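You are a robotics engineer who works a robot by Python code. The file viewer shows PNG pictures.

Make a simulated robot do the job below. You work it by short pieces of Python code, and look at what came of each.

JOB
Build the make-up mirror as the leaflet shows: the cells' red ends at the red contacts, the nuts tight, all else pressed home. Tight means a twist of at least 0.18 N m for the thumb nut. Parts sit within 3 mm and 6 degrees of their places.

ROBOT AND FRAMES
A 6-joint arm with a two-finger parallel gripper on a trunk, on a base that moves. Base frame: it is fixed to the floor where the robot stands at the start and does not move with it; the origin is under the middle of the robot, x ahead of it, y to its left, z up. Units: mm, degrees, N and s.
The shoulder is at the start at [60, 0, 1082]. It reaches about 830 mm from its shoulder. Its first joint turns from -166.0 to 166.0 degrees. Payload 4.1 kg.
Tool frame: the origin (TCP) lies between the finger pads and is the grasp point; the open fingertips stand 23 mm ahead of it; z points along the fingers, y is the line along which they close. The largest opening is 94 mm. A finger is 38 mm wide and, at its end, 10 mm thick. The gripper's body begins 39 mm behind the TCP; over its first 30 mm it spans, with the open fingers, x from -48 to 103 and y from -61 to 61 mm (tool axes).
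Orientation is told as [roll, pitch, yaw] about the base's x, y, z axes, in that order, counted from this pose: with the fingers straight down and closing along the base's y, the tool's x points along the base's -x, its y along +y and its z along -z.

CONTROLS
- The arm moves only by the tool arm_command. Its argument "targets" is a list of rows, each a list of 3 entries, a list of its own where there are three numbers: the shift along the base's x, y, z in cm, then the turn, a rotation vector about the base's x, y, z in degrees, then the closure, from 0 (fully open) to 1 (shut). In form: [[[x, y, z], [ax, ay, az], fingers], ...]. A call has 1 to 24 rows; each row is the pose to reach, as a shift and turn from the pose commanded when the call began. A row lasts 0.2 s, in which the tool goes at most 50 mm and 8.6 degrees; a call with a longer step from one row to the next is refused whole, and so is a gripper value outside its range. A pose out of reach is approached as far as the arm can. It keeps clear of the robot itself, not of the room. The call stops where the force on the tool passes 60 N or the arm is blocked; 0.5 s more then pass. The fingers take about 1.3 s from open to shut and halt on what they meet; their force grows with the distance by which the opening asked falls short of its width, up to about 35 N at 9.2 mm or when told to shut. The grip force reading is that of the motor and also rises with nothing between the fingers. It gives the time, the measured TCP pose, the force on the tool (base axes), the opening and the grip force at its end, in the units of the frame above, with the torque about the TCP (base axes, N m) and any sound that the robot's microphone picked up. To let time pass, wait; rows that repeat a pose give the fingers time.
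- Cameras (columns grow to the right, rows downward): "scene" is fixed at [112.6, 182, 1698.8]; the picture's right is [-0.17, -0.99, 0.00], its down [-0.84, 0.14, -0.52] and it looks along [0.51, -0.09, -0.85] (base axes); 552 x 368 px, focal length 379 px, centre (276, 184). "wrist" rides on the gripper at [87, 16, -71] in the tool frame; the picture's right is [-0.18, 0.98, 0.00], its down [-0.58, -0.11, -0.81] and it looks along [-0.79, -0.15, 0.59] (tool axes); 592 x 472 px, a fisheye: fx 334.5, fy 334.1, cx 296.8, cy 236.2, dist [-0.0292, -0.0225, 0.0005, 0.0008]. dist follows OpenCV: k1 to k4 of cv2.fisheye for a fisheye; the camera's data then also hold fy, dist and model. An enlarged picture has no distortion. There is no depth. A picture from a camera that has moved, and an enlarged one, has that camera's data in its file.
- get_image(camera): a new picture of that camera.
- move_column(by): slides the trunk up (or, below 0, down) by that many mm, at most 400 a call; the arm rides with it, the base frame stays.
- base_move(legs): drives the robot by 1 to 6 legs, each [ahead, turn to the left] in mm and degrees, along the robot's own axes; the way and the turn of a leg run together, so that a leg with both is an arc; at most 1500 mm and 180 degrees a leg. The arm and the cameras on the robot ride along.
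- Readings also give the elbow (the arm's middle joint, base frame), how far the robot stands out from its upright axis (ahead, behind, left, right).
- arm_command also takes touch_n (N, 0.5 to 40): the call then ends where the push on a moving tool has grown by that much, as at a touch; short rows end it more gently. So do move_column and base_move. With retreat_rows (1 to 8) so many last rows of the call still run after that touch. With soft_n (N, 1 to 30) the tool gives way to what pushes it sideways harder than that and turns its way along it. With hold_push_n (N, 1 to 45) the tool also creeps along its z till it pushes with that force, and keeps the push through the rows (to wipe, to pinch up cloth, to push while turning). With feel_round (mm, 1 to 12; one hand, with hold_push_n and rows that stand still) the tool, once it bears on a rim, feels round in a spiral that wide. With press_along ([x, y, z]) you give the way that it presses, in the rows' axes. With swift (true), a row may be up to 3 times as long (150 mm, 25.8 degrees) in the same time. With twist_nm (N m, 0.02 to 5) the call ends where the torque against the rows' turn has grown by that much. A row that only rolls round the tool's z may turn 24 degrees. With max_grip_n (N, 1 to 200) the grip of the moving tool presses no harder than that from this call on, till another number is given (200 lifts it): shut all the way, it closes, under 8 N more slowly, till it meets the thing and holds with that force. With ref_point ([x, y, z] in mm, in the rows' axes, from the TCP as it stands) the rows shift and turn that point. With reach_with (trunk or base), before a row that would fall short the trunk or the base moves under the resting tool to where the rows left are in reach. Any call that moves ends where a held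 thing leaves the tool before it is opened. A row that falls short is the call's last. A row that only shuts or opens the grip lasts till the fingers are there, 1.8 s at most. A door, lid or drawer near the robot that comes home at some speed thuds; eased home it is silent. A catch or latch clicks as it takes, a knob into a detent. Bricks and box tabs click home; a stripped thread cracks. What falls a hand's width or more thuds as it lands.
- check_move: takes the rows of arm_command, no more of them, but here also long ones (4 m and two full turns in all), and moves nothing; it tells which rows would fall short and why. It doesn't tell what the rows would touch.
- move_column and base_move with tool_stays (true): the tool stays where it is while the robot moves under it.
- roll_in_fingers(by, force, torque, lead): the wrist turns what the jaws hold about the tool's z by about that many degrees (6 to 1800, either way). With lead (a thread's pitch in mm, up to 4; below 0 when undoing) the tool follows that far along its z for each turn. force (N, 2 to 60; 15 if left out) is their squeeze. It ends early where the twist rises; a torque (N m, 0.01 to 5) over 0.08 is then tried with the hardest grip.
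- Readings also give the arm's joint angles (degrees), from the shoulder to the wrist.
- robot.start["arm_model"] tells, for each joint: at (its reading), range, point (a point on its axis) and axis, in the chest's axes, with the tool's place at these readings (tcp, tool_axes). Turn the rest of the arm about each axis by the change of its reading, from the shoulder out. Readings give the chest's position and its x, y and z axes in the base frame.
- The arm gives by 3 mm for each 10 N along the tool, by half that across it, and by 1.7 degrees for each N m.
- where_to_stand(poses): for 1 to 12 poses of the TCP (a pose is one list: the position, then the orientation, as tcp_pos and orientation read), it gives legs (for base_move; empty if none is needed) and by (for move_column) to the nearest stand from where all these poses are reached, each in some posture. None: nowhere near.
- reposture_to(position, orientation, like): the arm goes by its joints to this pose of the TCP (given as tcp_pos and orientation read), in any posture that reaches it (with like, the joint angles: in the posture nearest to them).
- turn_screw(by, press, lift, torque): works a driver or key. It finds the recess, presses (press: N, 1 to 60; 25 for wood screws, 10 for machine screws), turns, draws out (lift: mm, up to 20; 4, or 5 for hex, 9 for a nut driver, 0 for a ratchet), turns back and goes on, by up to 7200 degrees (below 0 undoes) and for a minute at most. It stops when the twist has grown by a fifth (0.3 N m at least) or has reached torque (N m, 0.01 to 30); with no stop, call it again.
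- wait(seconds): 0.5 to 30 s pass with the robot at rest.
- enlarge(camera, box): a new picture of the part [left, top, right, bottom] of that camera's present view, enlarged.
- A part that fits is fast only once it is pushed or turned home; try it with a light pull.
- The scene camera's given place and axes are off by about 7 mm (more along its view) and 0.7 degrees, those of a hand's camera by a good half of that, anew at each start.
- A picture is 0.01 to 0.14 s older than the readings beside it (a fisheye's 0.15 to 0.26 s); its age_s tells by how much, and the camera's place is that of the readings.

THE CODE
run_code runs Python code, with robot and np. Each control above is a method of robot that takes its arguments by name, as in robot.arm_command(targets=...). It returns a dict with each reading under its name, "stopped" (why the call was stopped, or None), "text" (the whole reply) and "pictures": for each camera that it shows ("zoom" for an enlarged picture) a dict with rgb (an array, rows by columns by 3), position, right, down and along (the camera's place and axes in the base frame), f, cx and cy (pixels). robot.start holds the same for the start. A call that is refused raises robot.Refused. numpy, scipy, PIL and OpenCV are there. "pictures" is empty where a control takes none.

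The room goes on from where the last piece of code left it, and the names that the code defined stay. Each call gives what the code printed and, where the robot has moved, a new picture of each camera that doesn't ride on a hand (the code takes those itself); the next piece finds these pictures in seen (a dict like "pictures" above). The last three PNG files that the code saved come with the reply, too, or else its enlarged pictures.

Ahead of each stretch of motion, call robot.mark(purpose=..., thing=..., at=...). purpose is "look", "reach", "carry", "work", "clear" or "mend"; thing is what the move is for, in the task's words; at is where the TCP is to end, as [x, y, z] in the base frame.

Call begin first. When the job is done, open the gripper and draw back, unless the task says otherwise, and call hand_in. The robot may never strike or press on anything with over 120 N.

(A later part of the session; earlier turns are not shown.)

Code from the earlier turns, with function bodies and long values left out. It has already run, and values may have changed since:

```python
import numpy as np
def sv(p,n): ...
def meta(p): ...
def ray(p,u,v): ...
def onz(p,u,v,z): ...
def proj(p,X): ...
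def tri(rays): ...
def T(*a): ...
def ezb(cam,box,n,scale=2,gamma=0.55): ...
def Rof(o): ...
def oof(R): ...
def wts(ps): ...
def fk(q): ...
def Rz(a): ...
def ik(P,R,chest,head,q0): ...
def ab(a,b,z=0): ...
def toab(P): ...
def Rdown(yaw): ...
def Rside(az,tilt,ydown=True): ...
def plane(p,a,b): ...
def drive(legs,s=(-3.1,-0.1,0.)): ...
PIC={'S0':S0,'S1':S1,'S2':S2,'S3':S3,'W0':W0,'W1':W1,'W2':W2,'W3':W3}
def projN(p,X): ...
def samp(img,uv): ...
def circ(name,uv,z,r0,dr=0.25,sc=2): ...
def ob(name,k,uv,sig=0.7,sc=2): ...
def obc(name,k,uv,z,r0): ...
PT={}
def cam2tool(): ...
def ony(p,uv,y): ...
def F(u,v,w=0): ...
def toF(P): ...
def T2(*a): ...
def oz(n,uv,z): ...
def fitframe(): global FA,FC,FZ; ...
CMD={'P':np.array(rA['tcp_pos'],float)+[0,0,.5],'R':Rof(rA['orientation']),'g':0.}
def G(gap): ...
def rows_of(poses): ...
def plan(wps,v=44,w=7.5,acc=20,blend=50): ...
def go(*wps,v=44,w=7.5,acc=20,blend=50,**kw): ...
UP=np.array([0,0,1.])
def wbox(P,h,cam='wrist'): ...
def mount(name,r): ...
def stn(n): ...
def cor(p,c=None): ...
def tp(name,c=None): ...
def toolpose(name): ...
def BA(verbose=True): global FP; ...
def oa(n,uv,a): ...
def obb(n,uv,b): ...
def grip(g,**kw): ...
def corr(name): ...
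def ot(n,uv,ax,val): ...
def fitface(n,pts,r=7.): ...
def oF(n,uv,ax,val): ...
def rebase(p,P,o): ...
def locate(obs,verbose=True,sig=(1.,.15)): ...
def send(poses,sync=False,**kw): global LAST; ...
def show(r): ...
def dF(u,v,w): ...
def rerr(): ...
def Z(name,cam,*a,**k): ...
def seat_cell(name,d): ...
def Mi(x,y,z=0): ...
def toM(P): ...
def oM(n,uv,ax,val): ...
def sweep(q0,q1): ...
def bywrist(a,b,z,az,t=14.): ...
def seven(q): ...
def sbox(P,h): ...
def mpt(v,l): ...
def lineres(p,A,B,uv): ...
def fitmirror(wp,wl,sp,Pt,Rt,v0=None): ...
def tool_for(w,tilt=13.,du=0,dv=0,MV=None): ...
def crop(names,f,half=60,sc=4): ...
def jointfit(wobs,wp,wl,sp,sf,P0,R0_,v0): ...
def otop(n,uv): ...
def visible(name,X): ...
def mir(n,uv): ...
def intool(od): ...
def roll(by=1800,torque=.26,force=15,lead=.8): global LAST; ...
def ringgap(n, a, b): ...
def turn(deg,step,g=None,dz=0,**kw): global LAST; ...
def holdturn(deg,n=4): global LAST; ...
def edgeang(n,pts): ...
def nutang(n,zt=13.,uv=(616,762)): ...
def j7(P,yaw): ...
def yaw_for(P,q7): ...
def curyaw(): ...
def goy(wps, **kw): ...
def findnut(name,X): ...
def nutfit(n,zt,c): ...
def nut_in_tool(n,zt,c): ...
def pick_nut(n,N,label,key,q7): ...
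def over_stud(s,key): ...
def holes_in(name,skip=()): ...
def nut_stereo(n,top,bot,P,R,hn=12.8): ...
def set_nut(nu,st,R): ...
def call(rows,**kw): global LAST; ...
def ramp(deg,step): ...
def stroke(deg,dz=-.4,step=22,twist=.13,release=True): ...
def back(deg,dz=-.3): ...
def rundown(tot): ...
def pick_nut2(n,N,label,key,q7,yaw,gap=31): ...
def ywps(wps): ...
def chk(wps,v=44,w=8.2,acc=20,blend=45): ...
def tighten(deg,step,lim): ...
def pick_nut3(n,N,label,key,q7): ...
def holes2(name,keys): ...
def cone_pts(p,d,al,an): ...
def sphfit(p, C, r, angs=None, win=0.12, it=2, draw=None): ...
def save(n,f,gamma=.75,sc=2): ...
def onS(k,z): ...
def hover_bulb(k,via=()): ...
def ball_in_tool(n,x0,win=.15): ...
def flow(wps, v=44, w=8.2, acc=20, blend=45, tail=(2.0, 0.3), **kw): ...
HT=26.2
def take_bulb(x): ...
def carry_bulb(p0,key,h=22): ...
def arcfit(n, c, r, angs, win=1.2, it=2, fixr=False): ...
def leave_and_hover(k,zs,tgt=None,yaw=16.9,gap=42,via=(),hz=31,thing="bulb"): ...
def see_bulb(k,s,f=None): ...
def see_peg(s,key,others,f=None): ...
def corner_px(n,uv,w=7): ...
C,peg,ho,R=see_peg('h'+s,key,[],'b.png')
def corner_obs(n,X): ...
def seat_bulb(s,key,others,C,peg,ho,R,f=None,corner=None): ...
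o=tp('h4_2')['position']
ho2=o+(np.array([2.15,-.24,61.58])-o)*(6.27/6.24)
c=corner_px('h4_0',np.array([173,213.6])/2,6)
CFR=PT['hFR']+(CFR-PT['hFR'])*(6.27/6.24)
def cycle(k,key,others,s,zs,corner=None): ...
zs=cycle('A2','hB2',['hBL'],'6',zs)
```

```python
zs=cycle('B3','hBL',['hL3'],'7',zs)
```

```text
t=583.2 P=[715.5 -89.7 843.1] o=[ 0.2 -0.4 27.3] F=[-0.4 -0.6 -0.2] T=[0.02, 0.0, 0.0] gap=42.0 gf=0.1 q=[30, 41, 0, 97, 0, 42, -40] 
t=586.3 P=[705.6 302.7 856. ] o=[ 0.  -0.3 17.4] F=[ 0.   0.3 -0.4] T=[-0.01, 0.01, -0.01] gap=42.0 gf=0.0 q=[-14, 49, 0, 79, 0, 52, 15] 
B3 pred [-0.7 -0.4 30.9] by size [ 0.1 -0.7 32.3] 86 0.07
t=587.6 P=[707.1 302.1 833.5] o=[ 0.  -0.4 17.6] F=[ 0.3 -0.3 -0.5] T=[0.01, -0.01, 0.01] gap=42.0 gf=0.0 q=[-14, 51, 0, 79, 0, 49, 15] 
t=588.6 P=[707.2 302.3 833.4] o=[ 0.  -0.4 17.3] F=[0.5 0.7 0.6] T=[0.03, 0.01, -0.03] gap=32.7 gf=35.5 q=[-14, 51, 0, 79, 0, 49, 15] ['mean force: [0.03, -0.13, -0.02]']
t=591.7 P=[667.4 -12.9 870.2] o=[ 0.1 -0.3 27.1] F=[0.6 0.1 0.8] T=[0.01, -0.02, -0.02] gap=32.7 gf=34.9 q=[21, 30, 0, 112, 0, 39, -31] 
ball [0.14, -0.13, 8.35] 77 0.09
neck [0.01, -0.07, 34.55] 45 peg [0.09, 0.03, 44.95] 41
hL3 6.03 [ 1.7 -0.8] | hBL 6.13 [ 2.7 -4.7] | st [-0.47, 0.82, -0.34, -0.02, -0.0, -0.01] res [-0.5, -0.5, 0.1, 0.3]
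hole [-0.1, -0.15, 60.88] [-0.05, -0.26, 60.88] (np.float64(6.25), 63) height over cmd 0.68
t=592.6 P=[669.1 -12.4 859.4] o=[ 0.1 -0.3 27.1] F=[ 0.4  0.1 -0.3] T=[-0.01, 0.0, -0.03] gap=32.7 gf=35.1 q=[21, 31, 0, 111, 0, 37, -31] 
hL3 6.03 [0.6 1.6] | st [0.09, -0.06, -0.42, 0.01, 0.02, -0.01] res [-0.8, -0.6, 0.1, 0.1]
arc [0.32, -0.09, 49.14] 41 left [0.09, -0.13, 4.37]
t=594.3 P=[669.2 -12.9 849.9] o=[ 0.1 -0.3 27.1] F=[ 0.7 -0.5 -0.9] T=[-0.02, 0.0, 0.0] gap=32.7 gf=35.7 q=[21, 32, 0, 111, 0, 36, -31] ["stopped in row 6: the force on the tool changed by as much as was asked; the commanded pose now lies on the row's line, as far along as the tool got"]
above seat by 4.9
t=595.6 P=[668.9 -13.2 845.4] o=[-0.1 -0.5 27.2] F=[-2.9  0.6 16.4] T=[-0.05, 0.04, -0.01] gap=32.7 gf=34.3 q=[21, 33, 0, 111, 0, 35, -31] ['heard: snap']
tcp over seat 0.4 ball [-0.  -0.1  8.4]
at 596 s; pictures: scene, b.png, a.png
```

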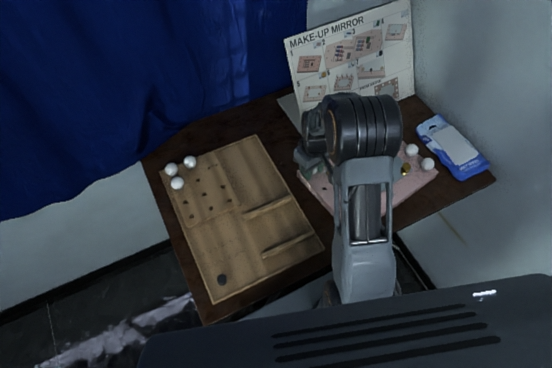

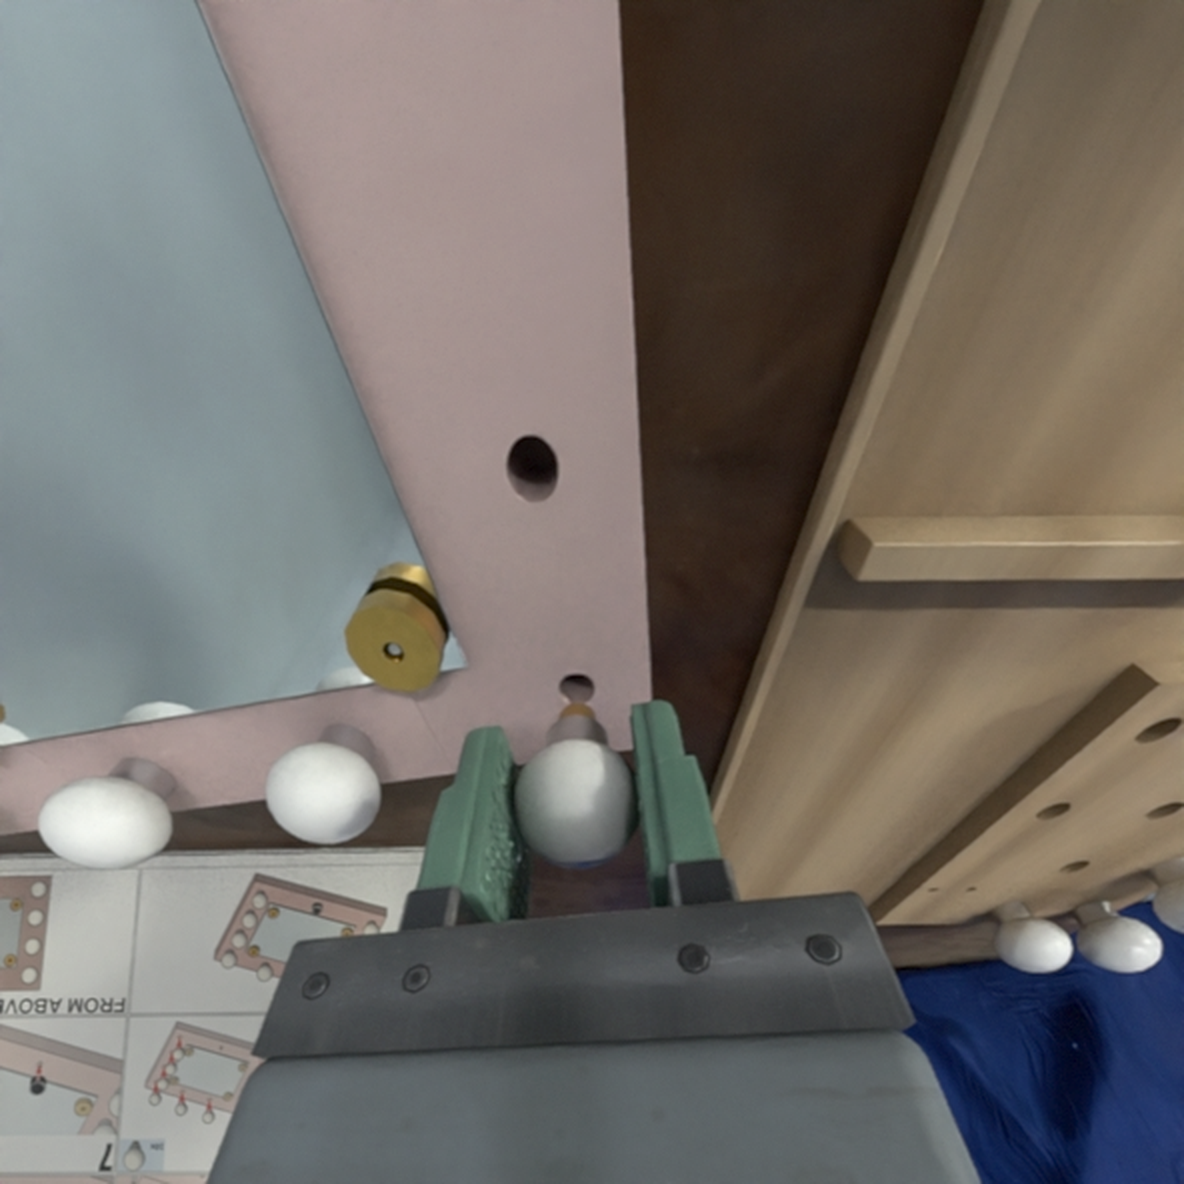

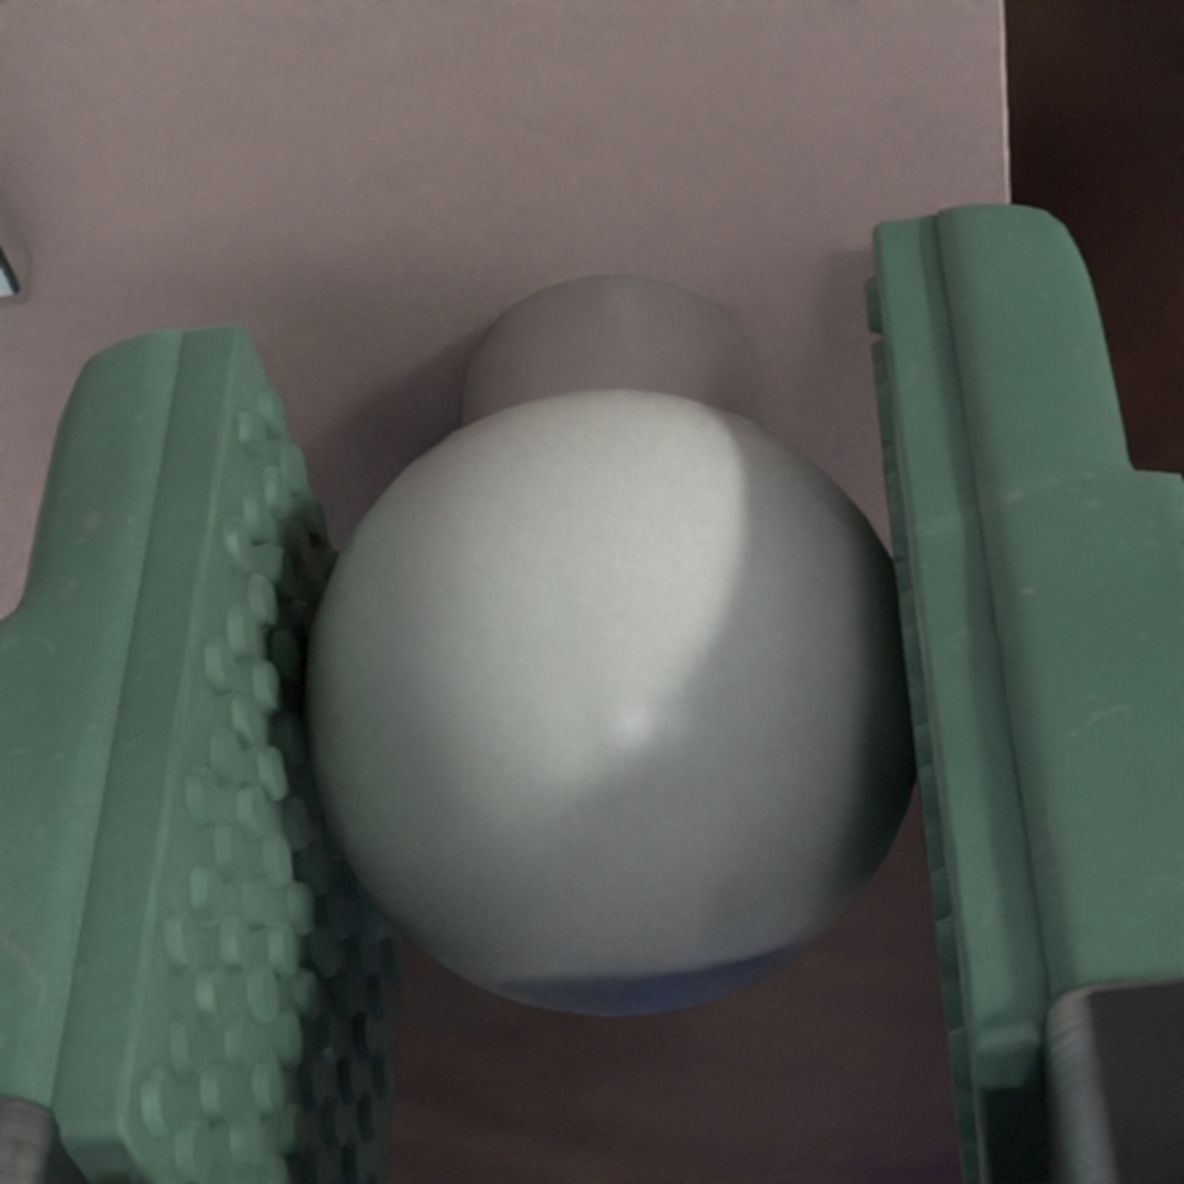

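```python
zs=cycle('B4','hL3',['hL2'],'8',zs)
```

```text
t=596.5 P=[669.  -13.2 845.4] o=[-0.1 -0.5 27.2] F=[ 0.4 -0.4 -0.8] T=[-0.03, -0.02, 0.03] gap=41.9 gf=0.0 q=[21, 33, 0, 111, 0, 35, -31] 
t=599.6 P=[754.7 315.9 857.9] o=[ 0.  -0.2 17.4] F=[-0.4 -1.   0.3] T=[0.01, -0.01, 0.0] gap=41.9 gf=0.1 q=[-13, 58, 0, 61, 0, 60, 13] 
B4 pred [ 0.   0.8 31.9] by size [ 0.3  0.7 31.9] 89 0.06
t=600.8 P=[755.3 317.7 833.2] o=[ 0.  -0.2 17.4] F=[1.2 0.3 0.5] T=[-0.01, 0.0, 0.02] gap=41.9 gf=0.0 q=[-13, 60, 0, 61, 0, 58, 13] 
t=601.8 P=[755.1 317.9 832.7] o=[ 0.  -0.2 17.4] F=[-0.2  0.1  0. ] T=[-0.02, 0.01, -0.01] gap=32.8 gf=35.3 q=[-13, 60, 0, 61, 0, 58, 13] ['mean force: [0.0, 0.1, -0.19]']
t=605.1 P=[615.7 -38.7 872.2] o=[ 0.1 -0.2 27.1] F=[-0.2  0.  -0.1] T=[-0.01, -0.04, 0.02] gap=32.8 gf=34.5 q=[26, 23, 0, 122, 0, 34, -35] 
ball [0.07, -0.13, 8.41] 82 0.08
neck [-0.08, -0.21, 34.61] 47 peg [-0.02, -0.17, 45.01] 41
hL2 6.1 [1.7 0.6] | hL3 6.14 [ 2.4 -1.4] | st [-0.43, 0.37, -0.52, -0.01, -0.0, -0.01] res [-0.6, -0.5, 0.2, 0.2]
hole [0.71, -0.31, 61.98] [0.73, -0.42, 61.98] (np.float64(6.24), 75) height over cmd 1.78
t=606.2 P=[613.9 -41.  859.8] o=[ 0.1 -0.2 27.1] F=[ 0.2 -1.2  0.5] T=[-0.01, 0.03, 0.0] gap=32.8 gf=34.7 q=[26, 25, 0, 123, 0, 32, -35] 
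hL2 6.09 [0.4 0.9] | st [0.18, -0.19, -0.17, 0.02, 0.03, -0.01] res [-0.9, -0.0, 0.2, -0.0]
arc [-1.13, -0.26, 49.35] 41 left [-1.05, -0.07, 4.25]
t=608.1 P=[616.  -39.8 849.2] o=[ 0.1 -0.2 27.1] F=[-0.5 -0.4 -2.5] T=[0.05, 0.01, -0.02] gap=32.8 gf=34.9 q=[26, 26, 0, 122, 0, 31, -35] ["stopped in row 7: the force on the tool changed by as much as was asked; the commanded pose now lies on the row's line, as far along as the tool got"]
above seat by 4.2
t=609.6 P=[615.9 -40.1 845.6] o=[ 0.  -0.3 27.1] F=[-3.1  0.8 16. ] T=[0.02, 0.07, 0.03] gap=32.8 gf=34.9 q=[26, 27, 0, 122, 0, 30, -35] ['heard: snap']
tcp over seat 0.6 ball [-0.3 -0.2  8.8]
at 610 s; pictures: scene, b.png, a.png
```

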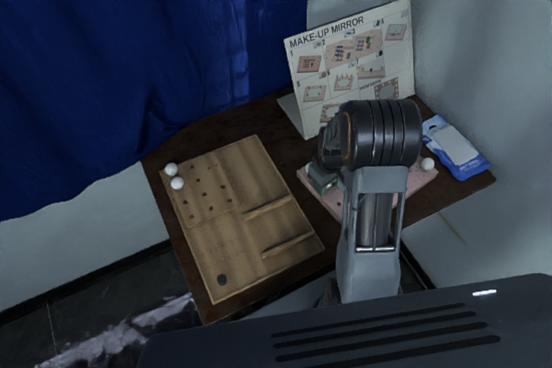

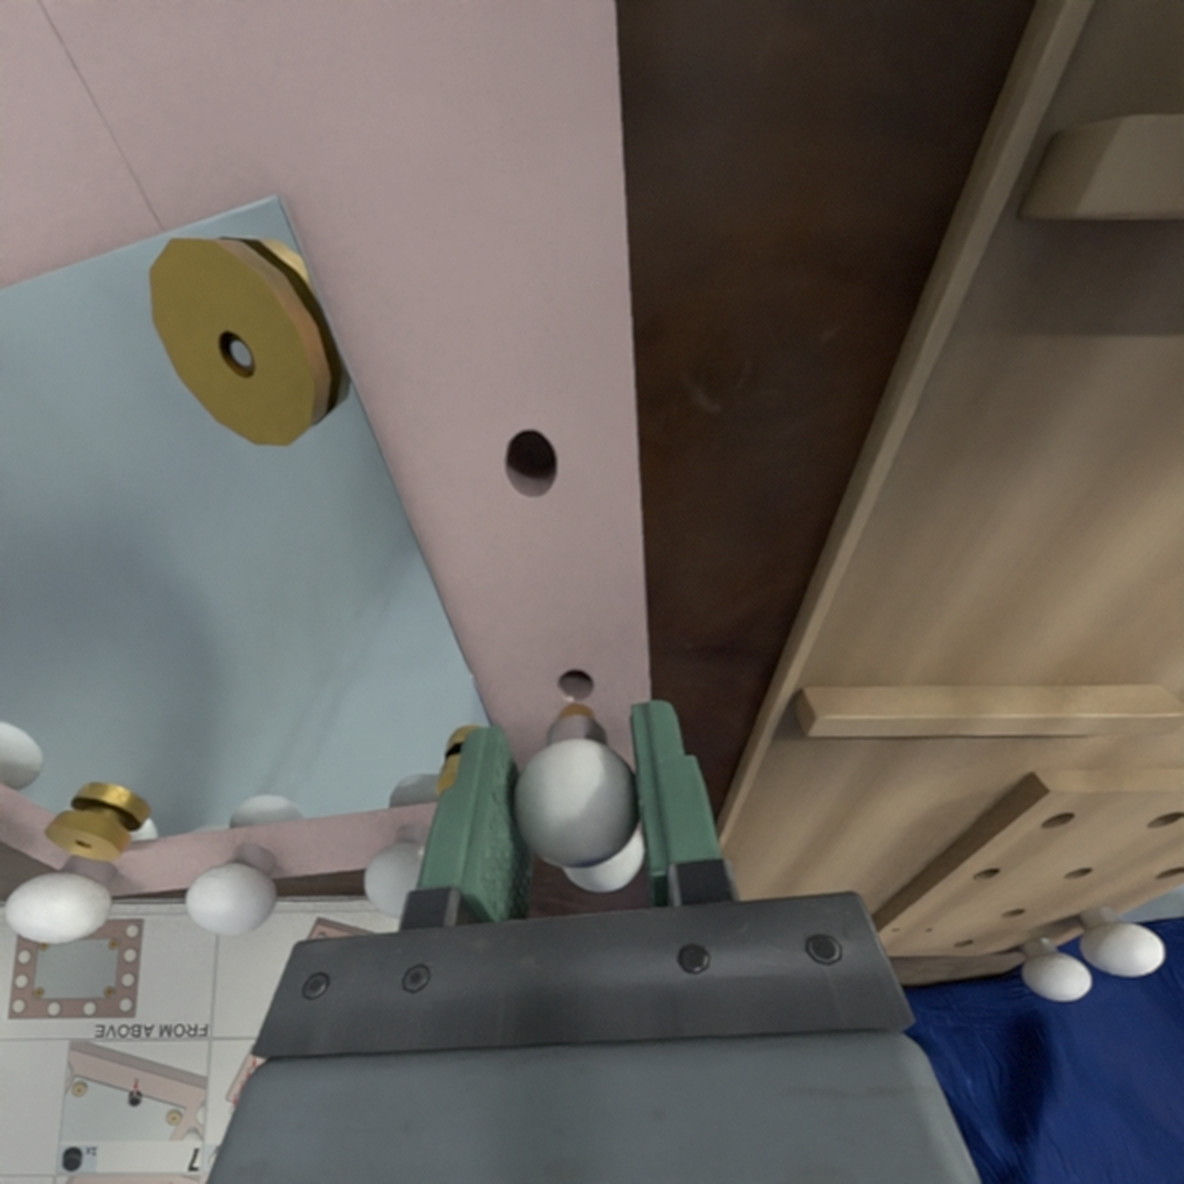

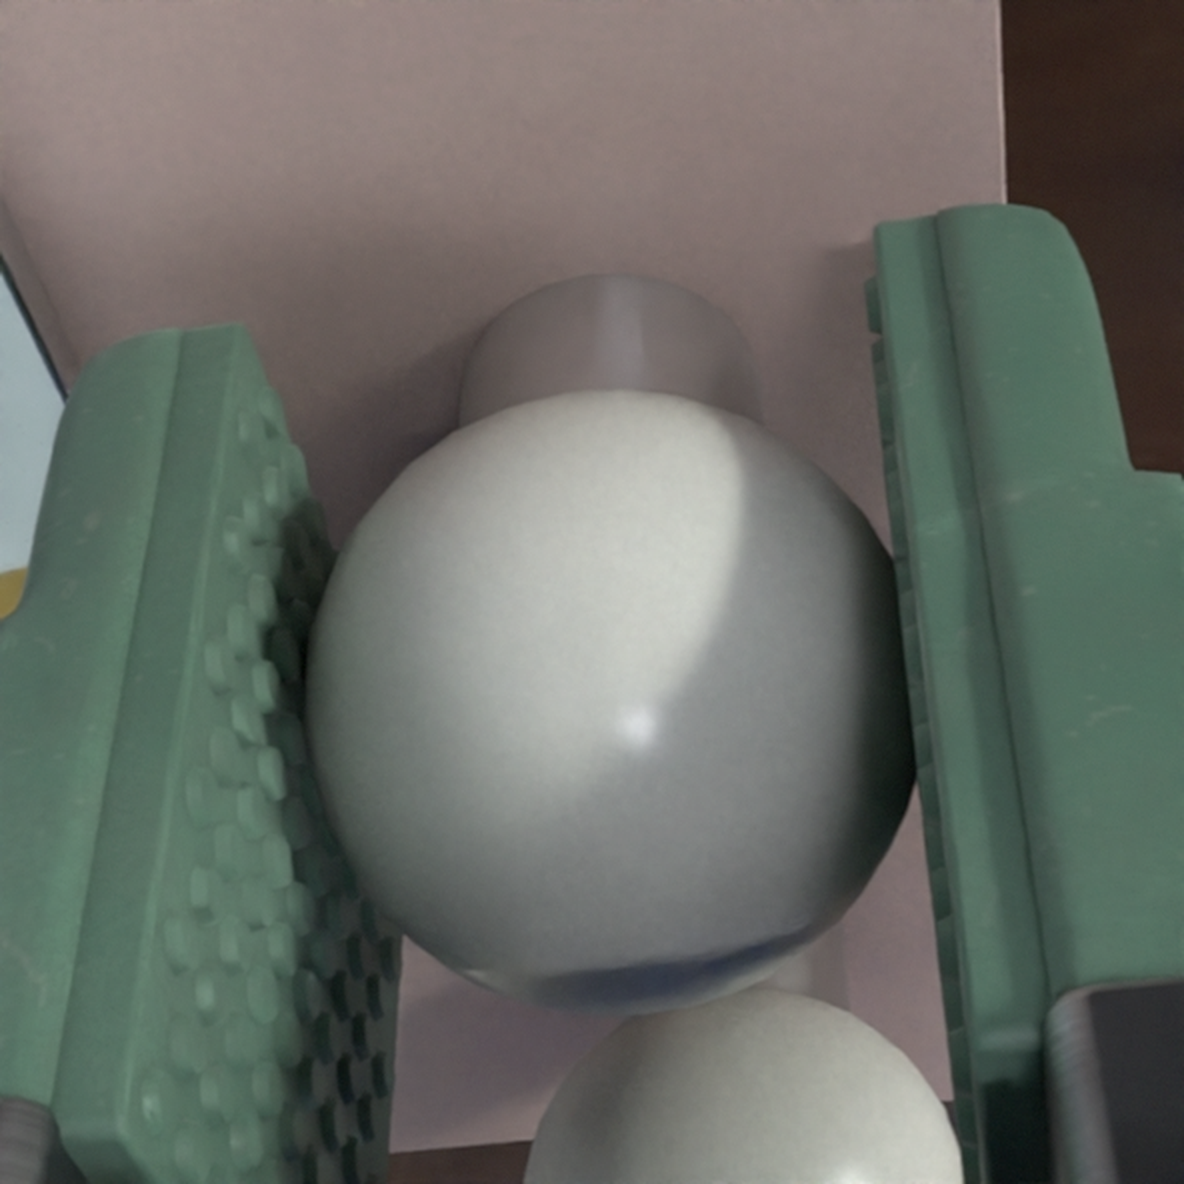

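```python
zs=cycle('A3','hL2',['hFL'],'9',zs)
```

```text
t=610.5 P=[616.6 -41.  846.7] o=[ 0.1 -0.3 27.1] F=[-0.3 -0.4  0.4] T=[0.01, 0.01, -0.01] gap=41.6 gf=0.0 q=[26, 27, 0, 122, 0, 30, -35] 
t=613.9 P=[692.  357.  857.7] o=[-0.1  0.1 17.5] F=[ 0.7 -0.2  0.5] T=[-0.01, 0.0, 0.0] gap=41.6 gf=0.0 q=[-20, 52, 0, 73, 0, 55, 20] 
A3 pred [ 0.4 -0.5 32.4] by size [-0.1  0.4 33.3] 88 0.07
t=615.0 P=[690.2 356.1 834.8] o=[-0.1  0.1 17.5] F=[-0.1  0.2  0.5] T=[-0.04, -0.02, -0.01] gap=41.6 gf=0.1 q=[-20, 54, 0, 73, 0, 53, 20] 
t=616.0 P=[690.1 356.2 834.8] o=[-0.1  0.1 17.5] F=[-0.2 -0.3  0.5] T=[-0.03, 0.0, 0.0] gap=32.8 gf=35.2 q=[-20, 54, 0, 73, 0, 53, 20] ['mean force: [-0.15, 0.13, 0.04]']
t=619.5 P=[562.  -66.7 873.8] o=[ 0.1 -0.3 27.3] F=[ 0.5 -0.3 -0.2] T=[0.02, 0.03, -0.04] gap=32.8 gf=35.2 q=[32, 17, 0, 132, 0, 30, -42] 
ball [-0.52, -0.14, 10.08] 77 0.08
neck [-0.73, -0.08, 36.28] 46 peg [-0.73, 0.01, 46.68] 41
hFL 6.11 [ 1.4 -0.5] | hL2 6.19 [ 2.9 -2.2] | st [-0.48, 0.37, -0.1, -0.01, -0.01, -0.01] res [-0.3, -0.2, 0.0, 0.1]
hole [0.85, 0.51, 62.68] [0.86, 0.44, 62.68] (np.float64(6.25), 89) height over cmd 2.48
t=620.5 P=[561.3 -68.1 862.2] o=[ 0.1 -0.2 27.2] F=[-0.1  0.3 -0.3] T=[-0.01, -0.02, 0.03] gap=32.8 gf=35.3 q=[32, 19, 0, 133, 0, 28, -42] 
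hFL 6.13 [1.7 0.9] | st [-0.43, 0.07, -0.29, -0.0, -0.02, -0.01] res [-0.6, -0.5, 0.0, 0.1]
arc [-1.05, 0.35, 51.3] 41 left [-0.5, 0.31, 4.85]
t=622.5 P=[561.5 -68.5 851.8] o=[-0.2 -0.5 27.3] F=[ 0.8 -0.4 -2. ] T=[-0.02, -0.04, -0.06] gap=32.8 gf=34.9 q=[32, 20, 0, 133, 0, 26, -42] ["stopped in row 7: the force on the tool changed by as much as was asked; the commanded pose now lies on the row's line, as far along as the tool got"]
above seat by 5.1
t=623.9 P=[561.5 -67.9 846.8] o=[ 0.   0.  27.3] F=[-0.4  1.6 20.3] T=[-0.01, 0.1, 0.0] gap=32.8 gf=35.0 q=[32, 22, 0, 132, 0, 26, -41] ['heard: snap']
tcp over seat 0.1 ball [-0.7 -0.2 10.2]
at 624 s; pictures: scene, b.png, a.png
```

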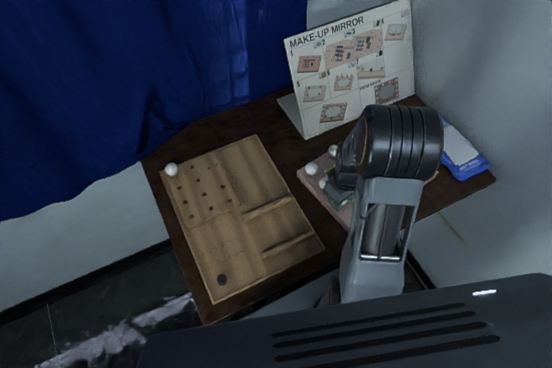

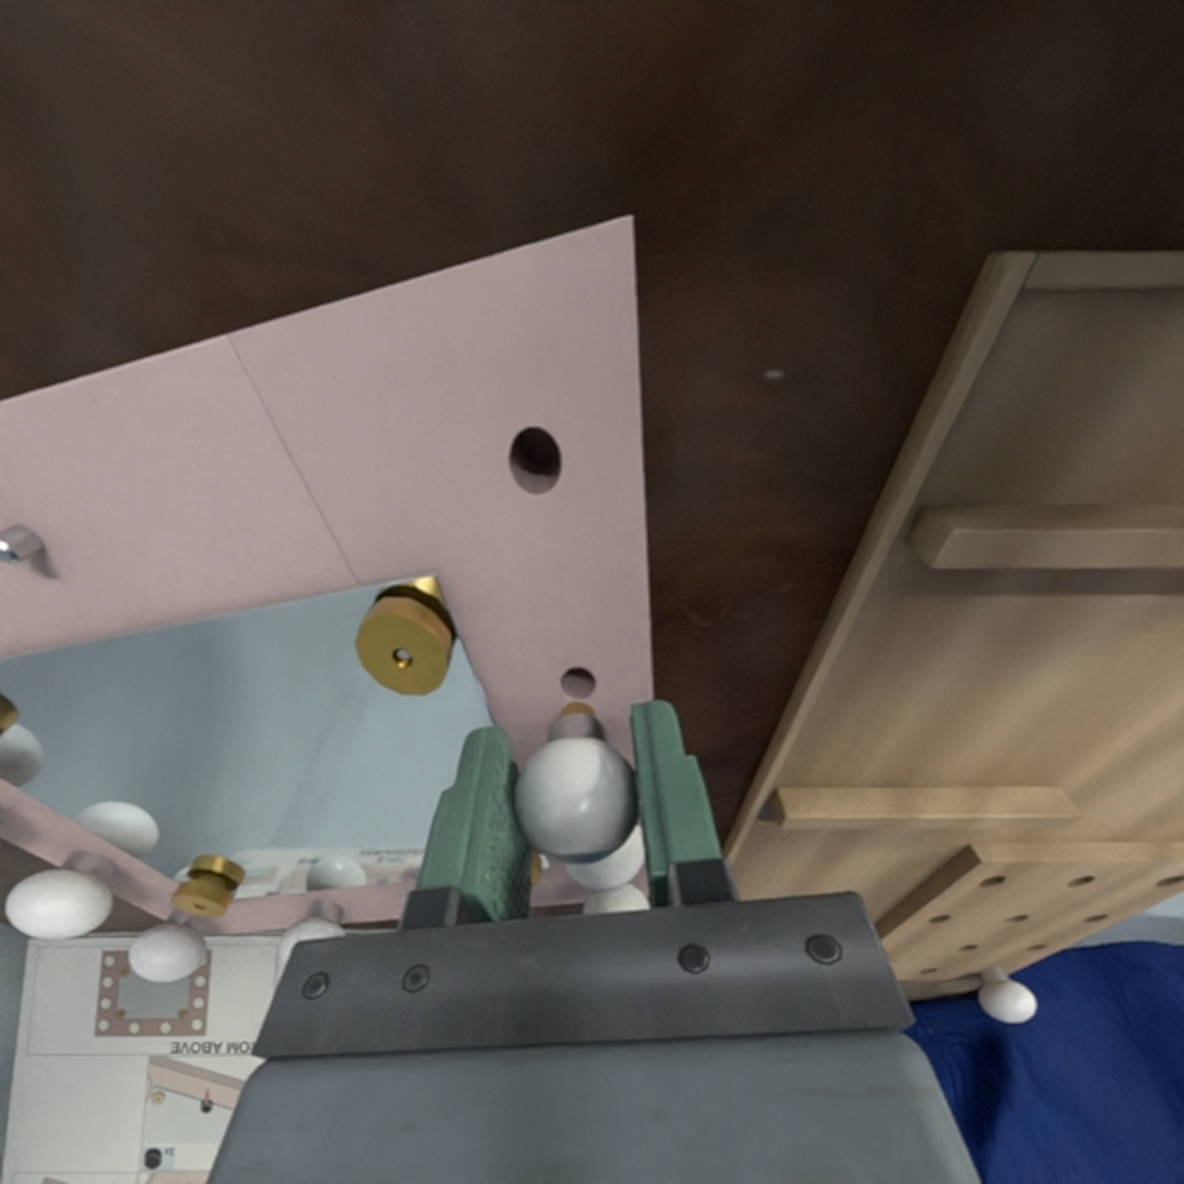

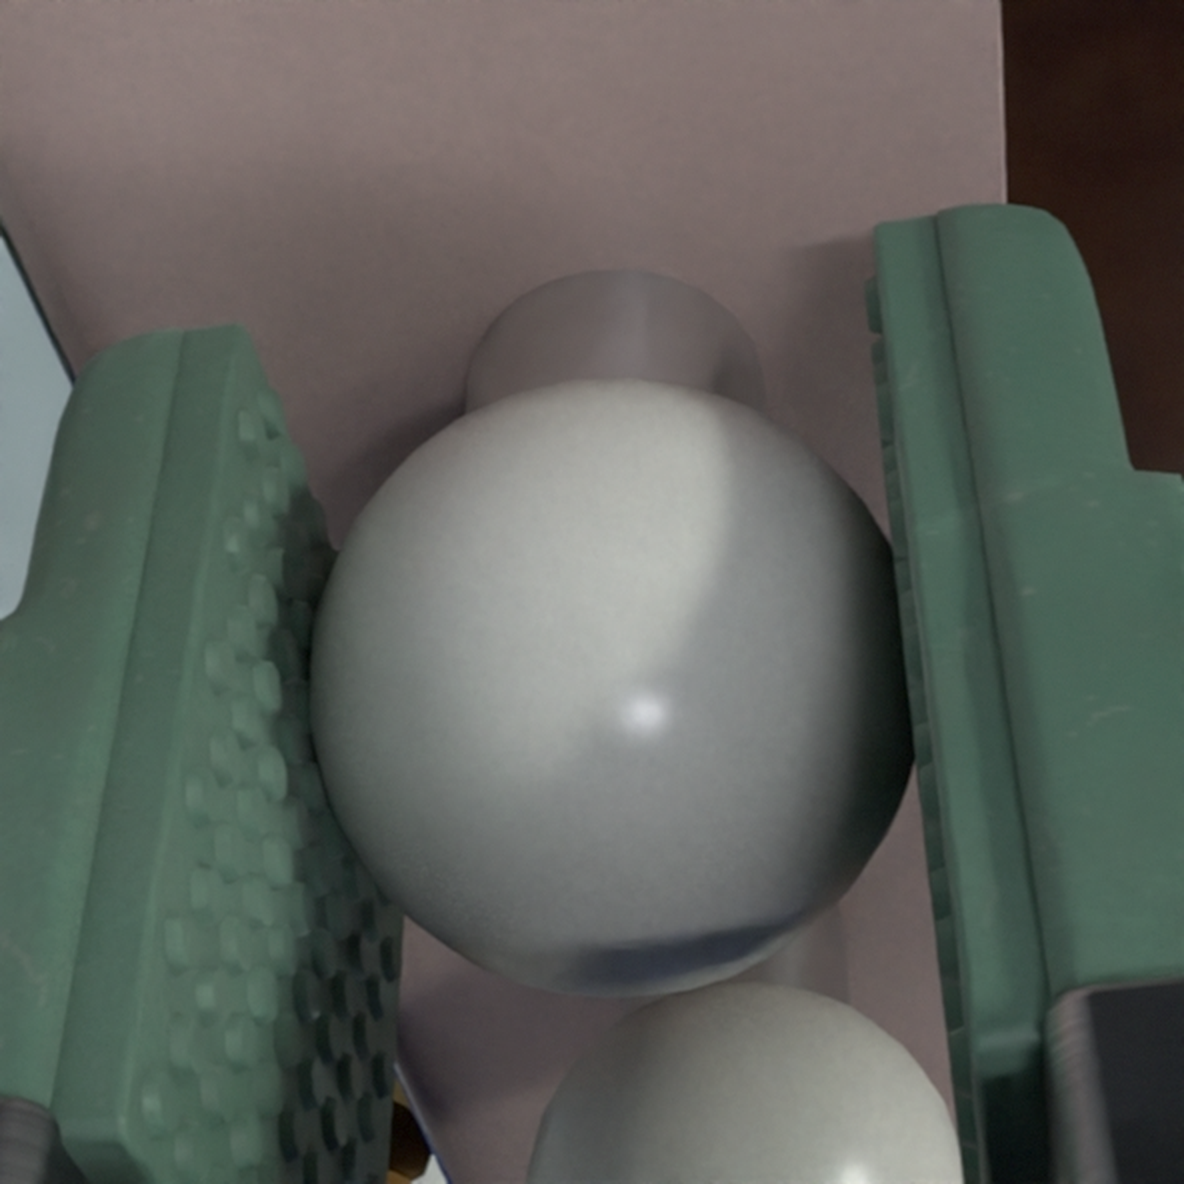

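```python
c=corner_px('h9_1',np.array([632,215])/2,5); CFL=oz('h9_1',c*2,FZ); print(toF(CFL))
k,key,s='A4','hFL','10'
leave_and_hover(k,zs)
x=see_bulb(k,'b'+s)
p0=take_bulb(x)
carry_bulb(p0,key,h=26)
C,peg,ho,R=see_peg('h'+s,key,[]); save('h10_0','b.png')
n='h10_0'; uv=projN(cor(PIC[n]),CFL); c=corner_px(n,uv,6); print(uv*2,c*2,toF(oz(n,c*2,FZ)).round(2))
h2=arcfit('h10_2',ho,6.27,np.arange(0,360,4.)); print(h2)
```

```text
[-159.7 -120.     0. ]
t=624.8 P=[560.4 -66.8 846.9] o=[ 0.   0.1 27.3] F=[0.7 0.3 0. ] T=[0.04, 0.0, -0.03] gap=42.2 gf=0.0 q=[32, 21, 0, 133, 0, 26, -41] 
t=628.3 P=[738.6 370.  856.7] o=[ 0.  -0.3 17.6] F=[0.7 0.6 0.2] T=[0.04, 0.02, 0.01] gap=42.2 gf=0.1 q=[-18, 62, 0, 54, 0, 64, 18] 
A4 pred [ 0.1 -0.7 31.7] by size [-0.7  0.5 32.4] 90 0.06
t=629.6 P=[737.4 369.9 834.4] o=[ 0.1 -0.3 17.6] F=[ 0.5 -0.2  0.1] T=[-0.02, 0.01, -0.02] gap=42.2 gf=0.1 q=[-18, 64, 0, 54, 0, 62, 18] 
t=630.6 P=[737.4 370.1 834.2] o=[ 0.  -0.3 17.6] F=[ 0.6 -0.3  0.3] T=[-0.02, 0.02, 0.01] gap=32.6 gf=36.0 q=[-18, 64, 0, 54, 0, 62, 18] ['mean force: [0.16, 0.07, -0.06]']
t=634.5 P=[509.1 -94.7 871.2] o=[-0.1 -0.2 27.3] F=[ 0.8  0.  -0.7] T=[0.01, -0.05, 0.02] gap=32.6 gf=35.2 q=[40, 12, 0, 141, 0, 27, -49] 
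ball [-0.23, -0.14, 8.82] 79 0.08
neck [-0.4, -0.21, 35.02] 44 peg [-0.32, -0.2, 45.42] 41
hFL 6.18 [-2.8  0.8] | st [0.44, -0.12, -0.04, 0.0, 0.01, 0.0] res [0.1, -0.0]
hole [0.54, -0.46, 60.87] [0.54, -0.52, 60.87] (np.float64(6.21), 83) height over cmd 0.67
[842.3 115.7] [839.  120.7] [-159.4 -119.7    0. ]
(array([ 0.5, -0.5, 60.9]), np.float64(6.21), 83)
at 635 s; pictures: scene, b.png
```

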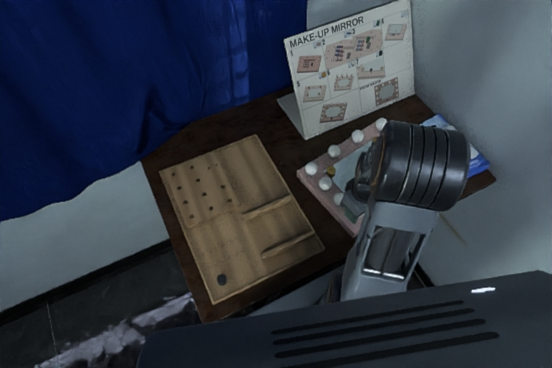

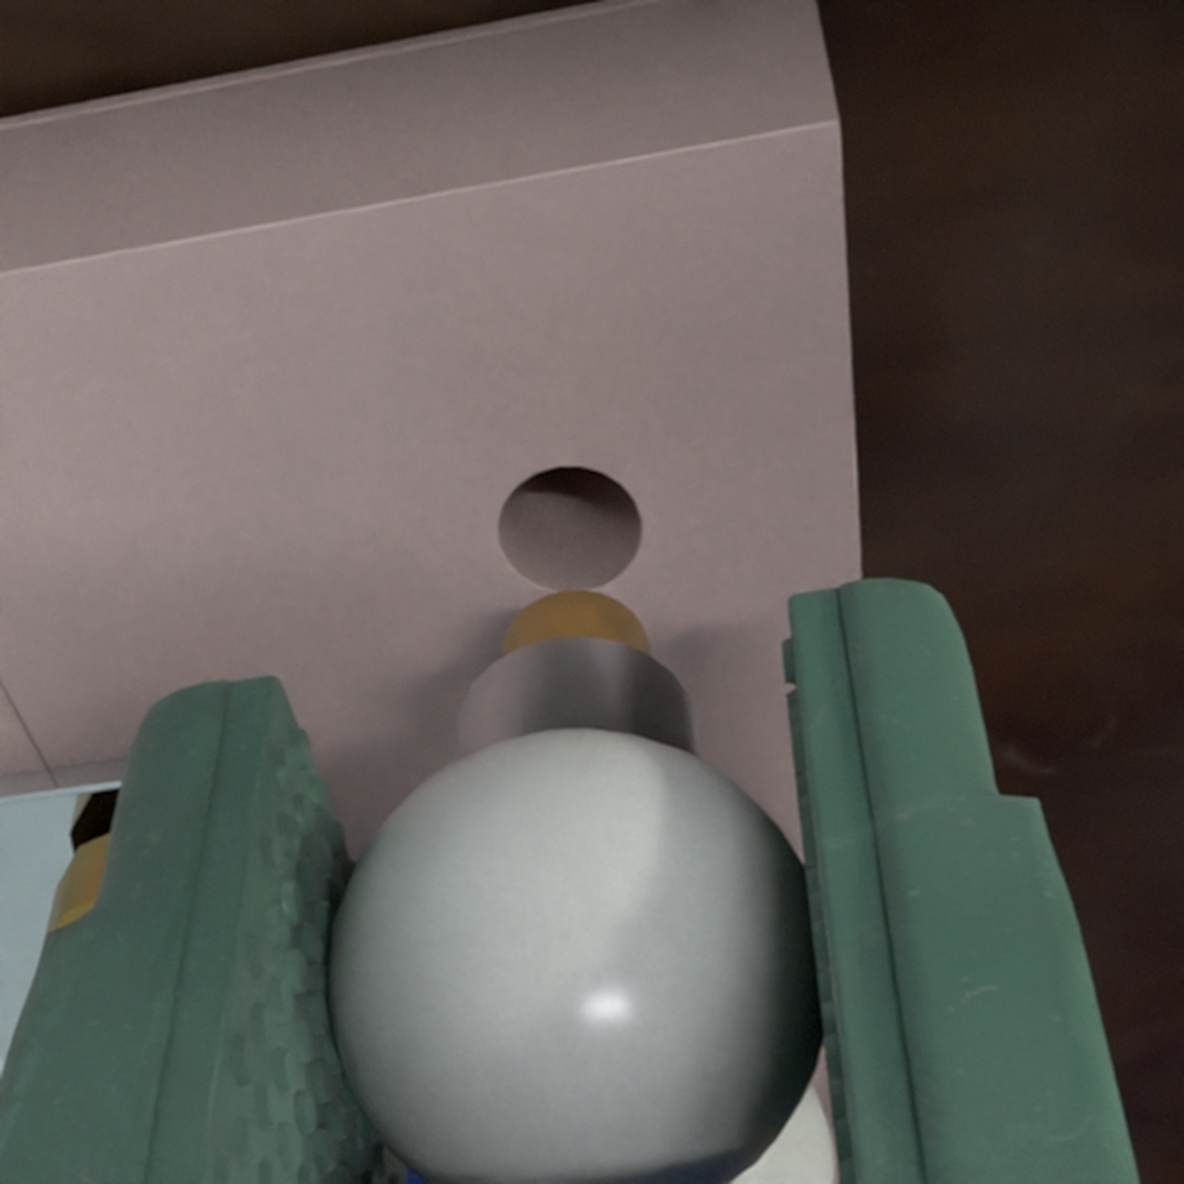

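```python
o=tp('h10_2')['position']; ho2=o+(np.array([.54,-.5,60.87])-o)*1.008; print(ho2)
CF=PT['hFL']+(oz('h10_0',c*2,FZ)-PT['hFL'])*1.008
Z('h10_4','wrist',[0,60,200,260],'b.png')
zs=seat_bulb('h10','hFL',[],C,peg,ho2,R,'a.png',corner=CF)
```

```text
[-0.2 -0.6 61.9]
t=635.5 P=[508.1 -94.6 859. ] o=[-0.1 -0.2 27.3] F=[-0.1 -0.3 -0.5] T=[0.0, -0.02, -0.01] gap=32.6 gf=34.8 q=[40, 14, 0, 141, 0, 25, -50] 
corner [ 1.  -2.2] | st [-0.06, 0.18, 0.17, -0.02, 0.01, -0.01] res [0.2, 0.1, -0.3, -0.1]
arc [0.23, -0.02, 49.28] 41 left [0.49, 0.18, 3.93]
t=637.3 P=[508.1 -93.8 850. ] o=[-0.1 -0.2 27.3] F=[ 0.   0.6 -3.7] T=[0.03, 0.01, 0.02] gap=32.6 gf=35.0 q=[40, 16, 0, 141, 0, 23, -50] ["stopped in row 6: the force on the tool changed by as much as was asked; the commanded pose now lies on the row's line, as far along as the tool got"]
above seat by 4.6
t=638.7 P=[507.8 -94.3 844.8] o=[ 0.1 -0.3 27.2] F=[-2.1  3.2 17.9] T=[0.14, 0.05, 0.0] gap=32.6 gf=35.3 q=[40, 17, 0, 141, 1, 22, -50] ['heard: snap']
tcp over seat -0.6 ball [-0.4 -0.1  8.9]
at 639 s; pictures: scene, b.png, a.png
```

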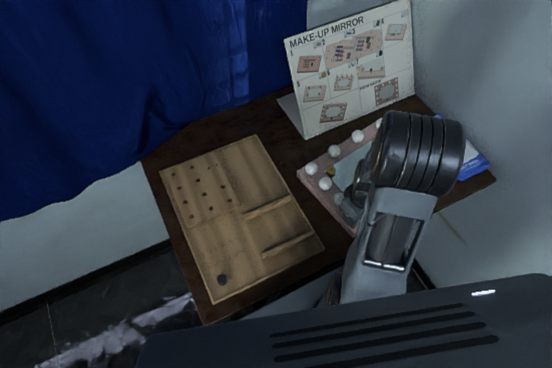

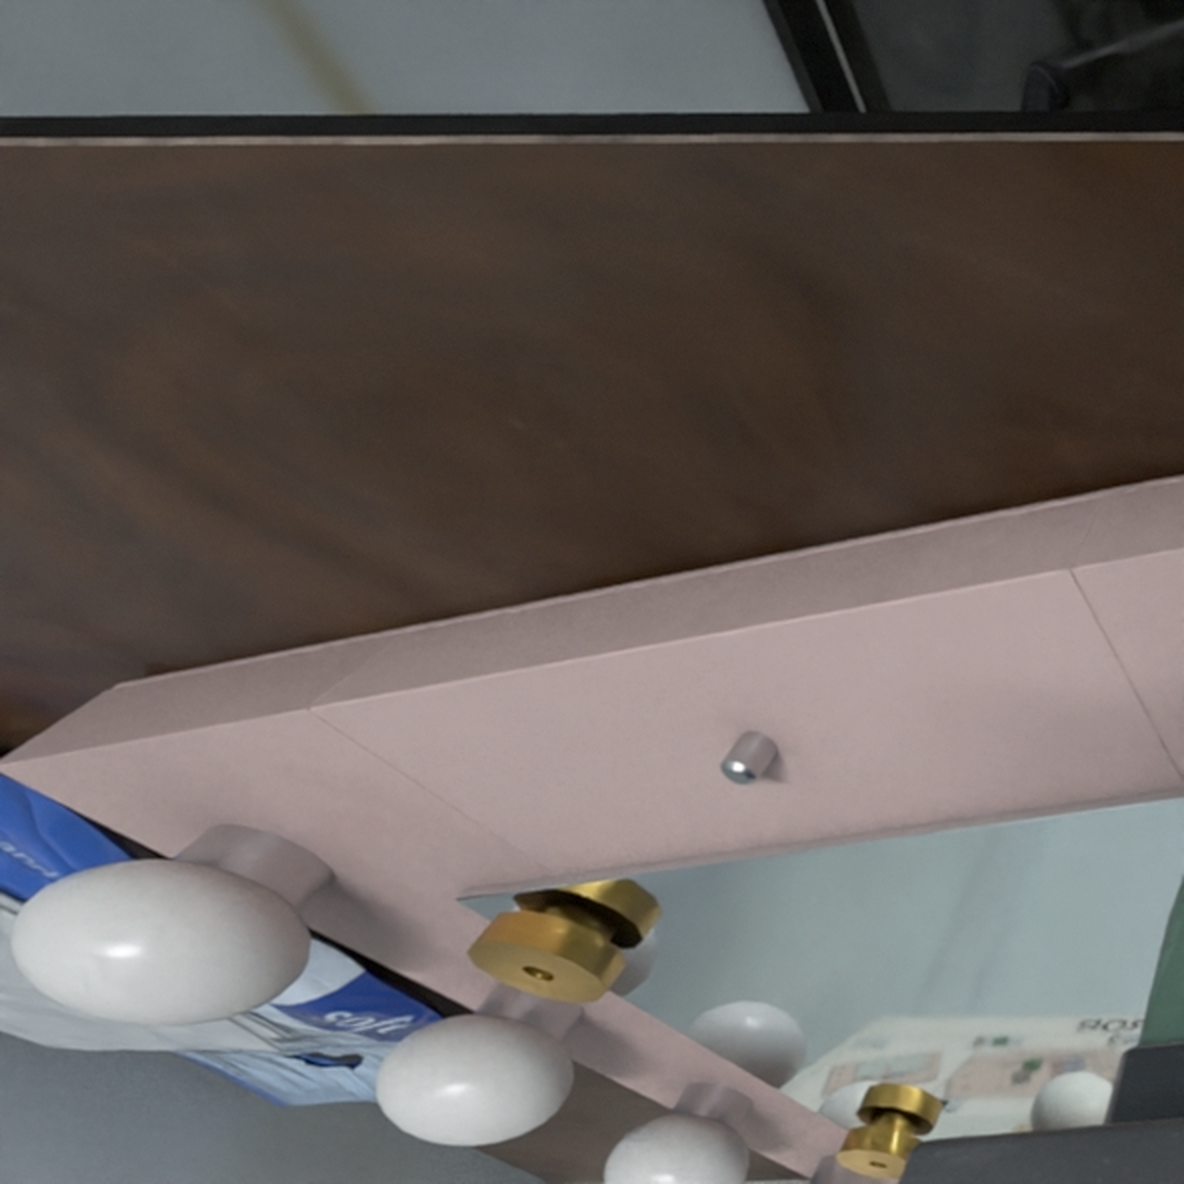

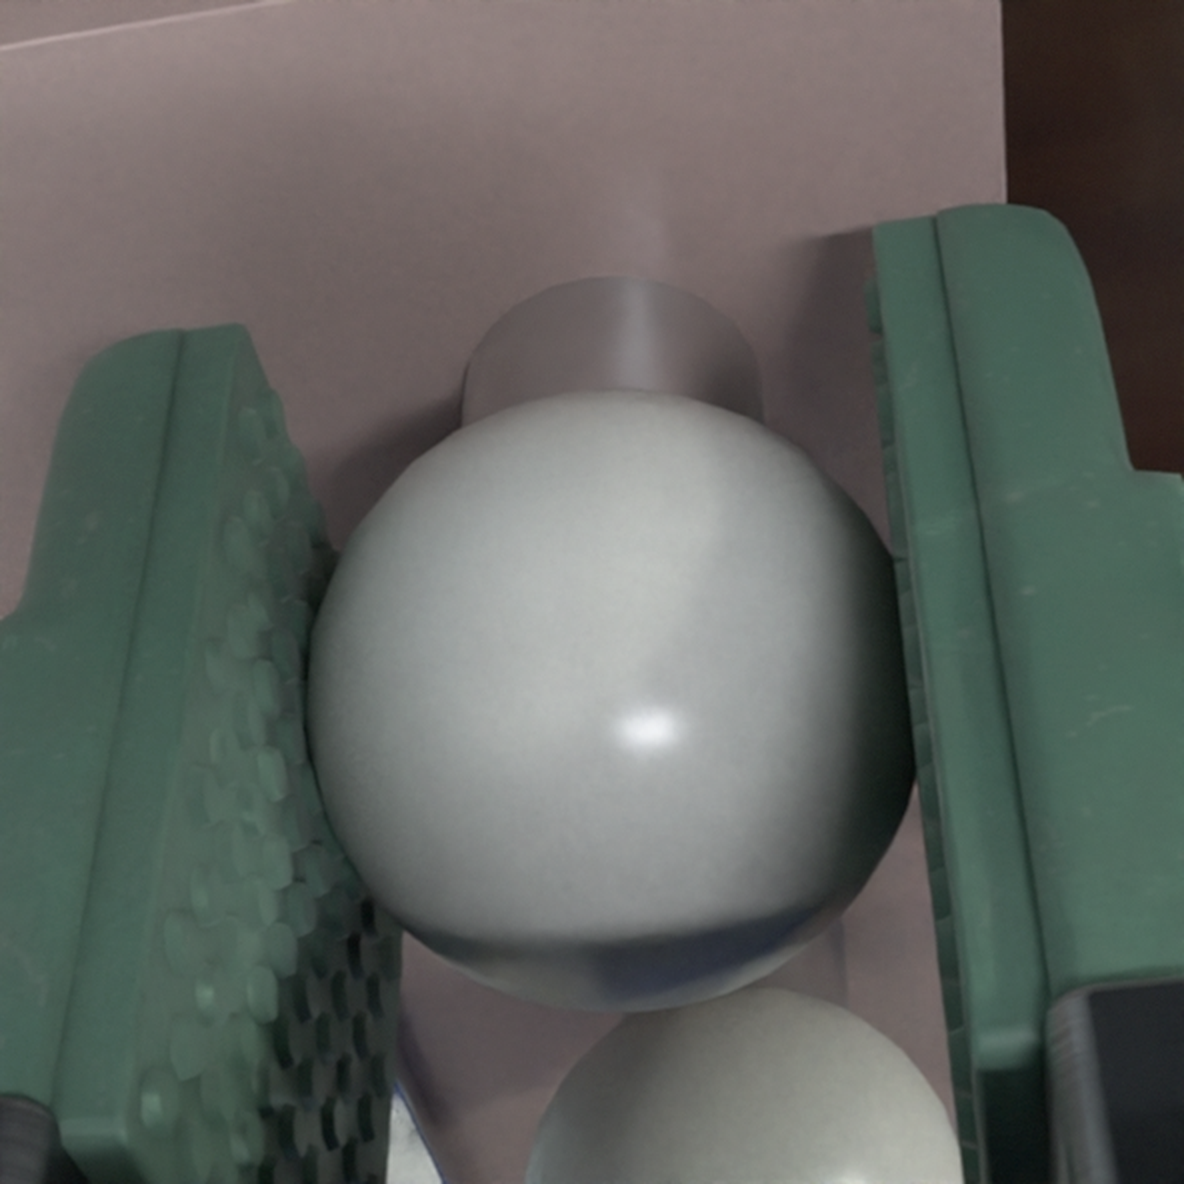

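```python
Z('SK','scene',sbox(ab(470,128,798),16),'a.png')
for z in (796,798,800,802,804,806):
    out=[]
    for n,uv in [('n3_1',(612,446)),('k1_1',(548,200)),('W1',(1042,597))]:
        try:
            c,rr=circ(n,uv,z,13,dr=.25); out.append((toab(oz(n,c*2,z)).round(1).tolist()[:2],round(rr,2)))
        except Exception as e: out.append(str(e))
    print(z,out)
crop([('n3_1',ab(470,128,800)),('k1_1',ab(470,128,800)),('W1',ab(470,128,800)),('SK',ab(470,128,800))],'b.png',half=70,sc=4)
```

```text
796 [([474.4, 129.1], np.float64(13.02)), ([473.5, 128.5], np.float64(12.27)), ([476.4, 133.0], np.float64(12.2))]
798 [([474.3, 129.6], np.float64(12.77)), ([473.6, 128.5], np.float64(12.12)), ([474.9, 130.8], np.float64(12.13))]
800 [([474.2, 130.0], np.float64(12.53)), ([473.6, 128.5], np.float64(11.97)), ([473.5, 128.6], np.float64(12.07))]
802 [([474.1, 130.5], np.float64(12.29)), ([473.1, 129.0], np.float64(11.32)), ([472.0, 126.4], np.float64(12.0))]
804 [([474.0, 130.9], np.float64(12.05)), ([473.8, 128.4], np.float64(11.67)), ([470.5, 124.2], np.float64(11.92))]
806 [([473.9, 131.4], np.float64(11.8)), ([473.8, 128.4], np.float64(11.52)), ([469.1, 122.0], np.float64(11.85))]
n3_1 225 164 pred [281.5 279.3]
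k1_1 196 38 pred [278.5 280.9]
W1 453 225 pred [279.4 281.1]
SK 200 107 pred [278.1 281.4]
at 639 s; pictures: a.png, b.png
```

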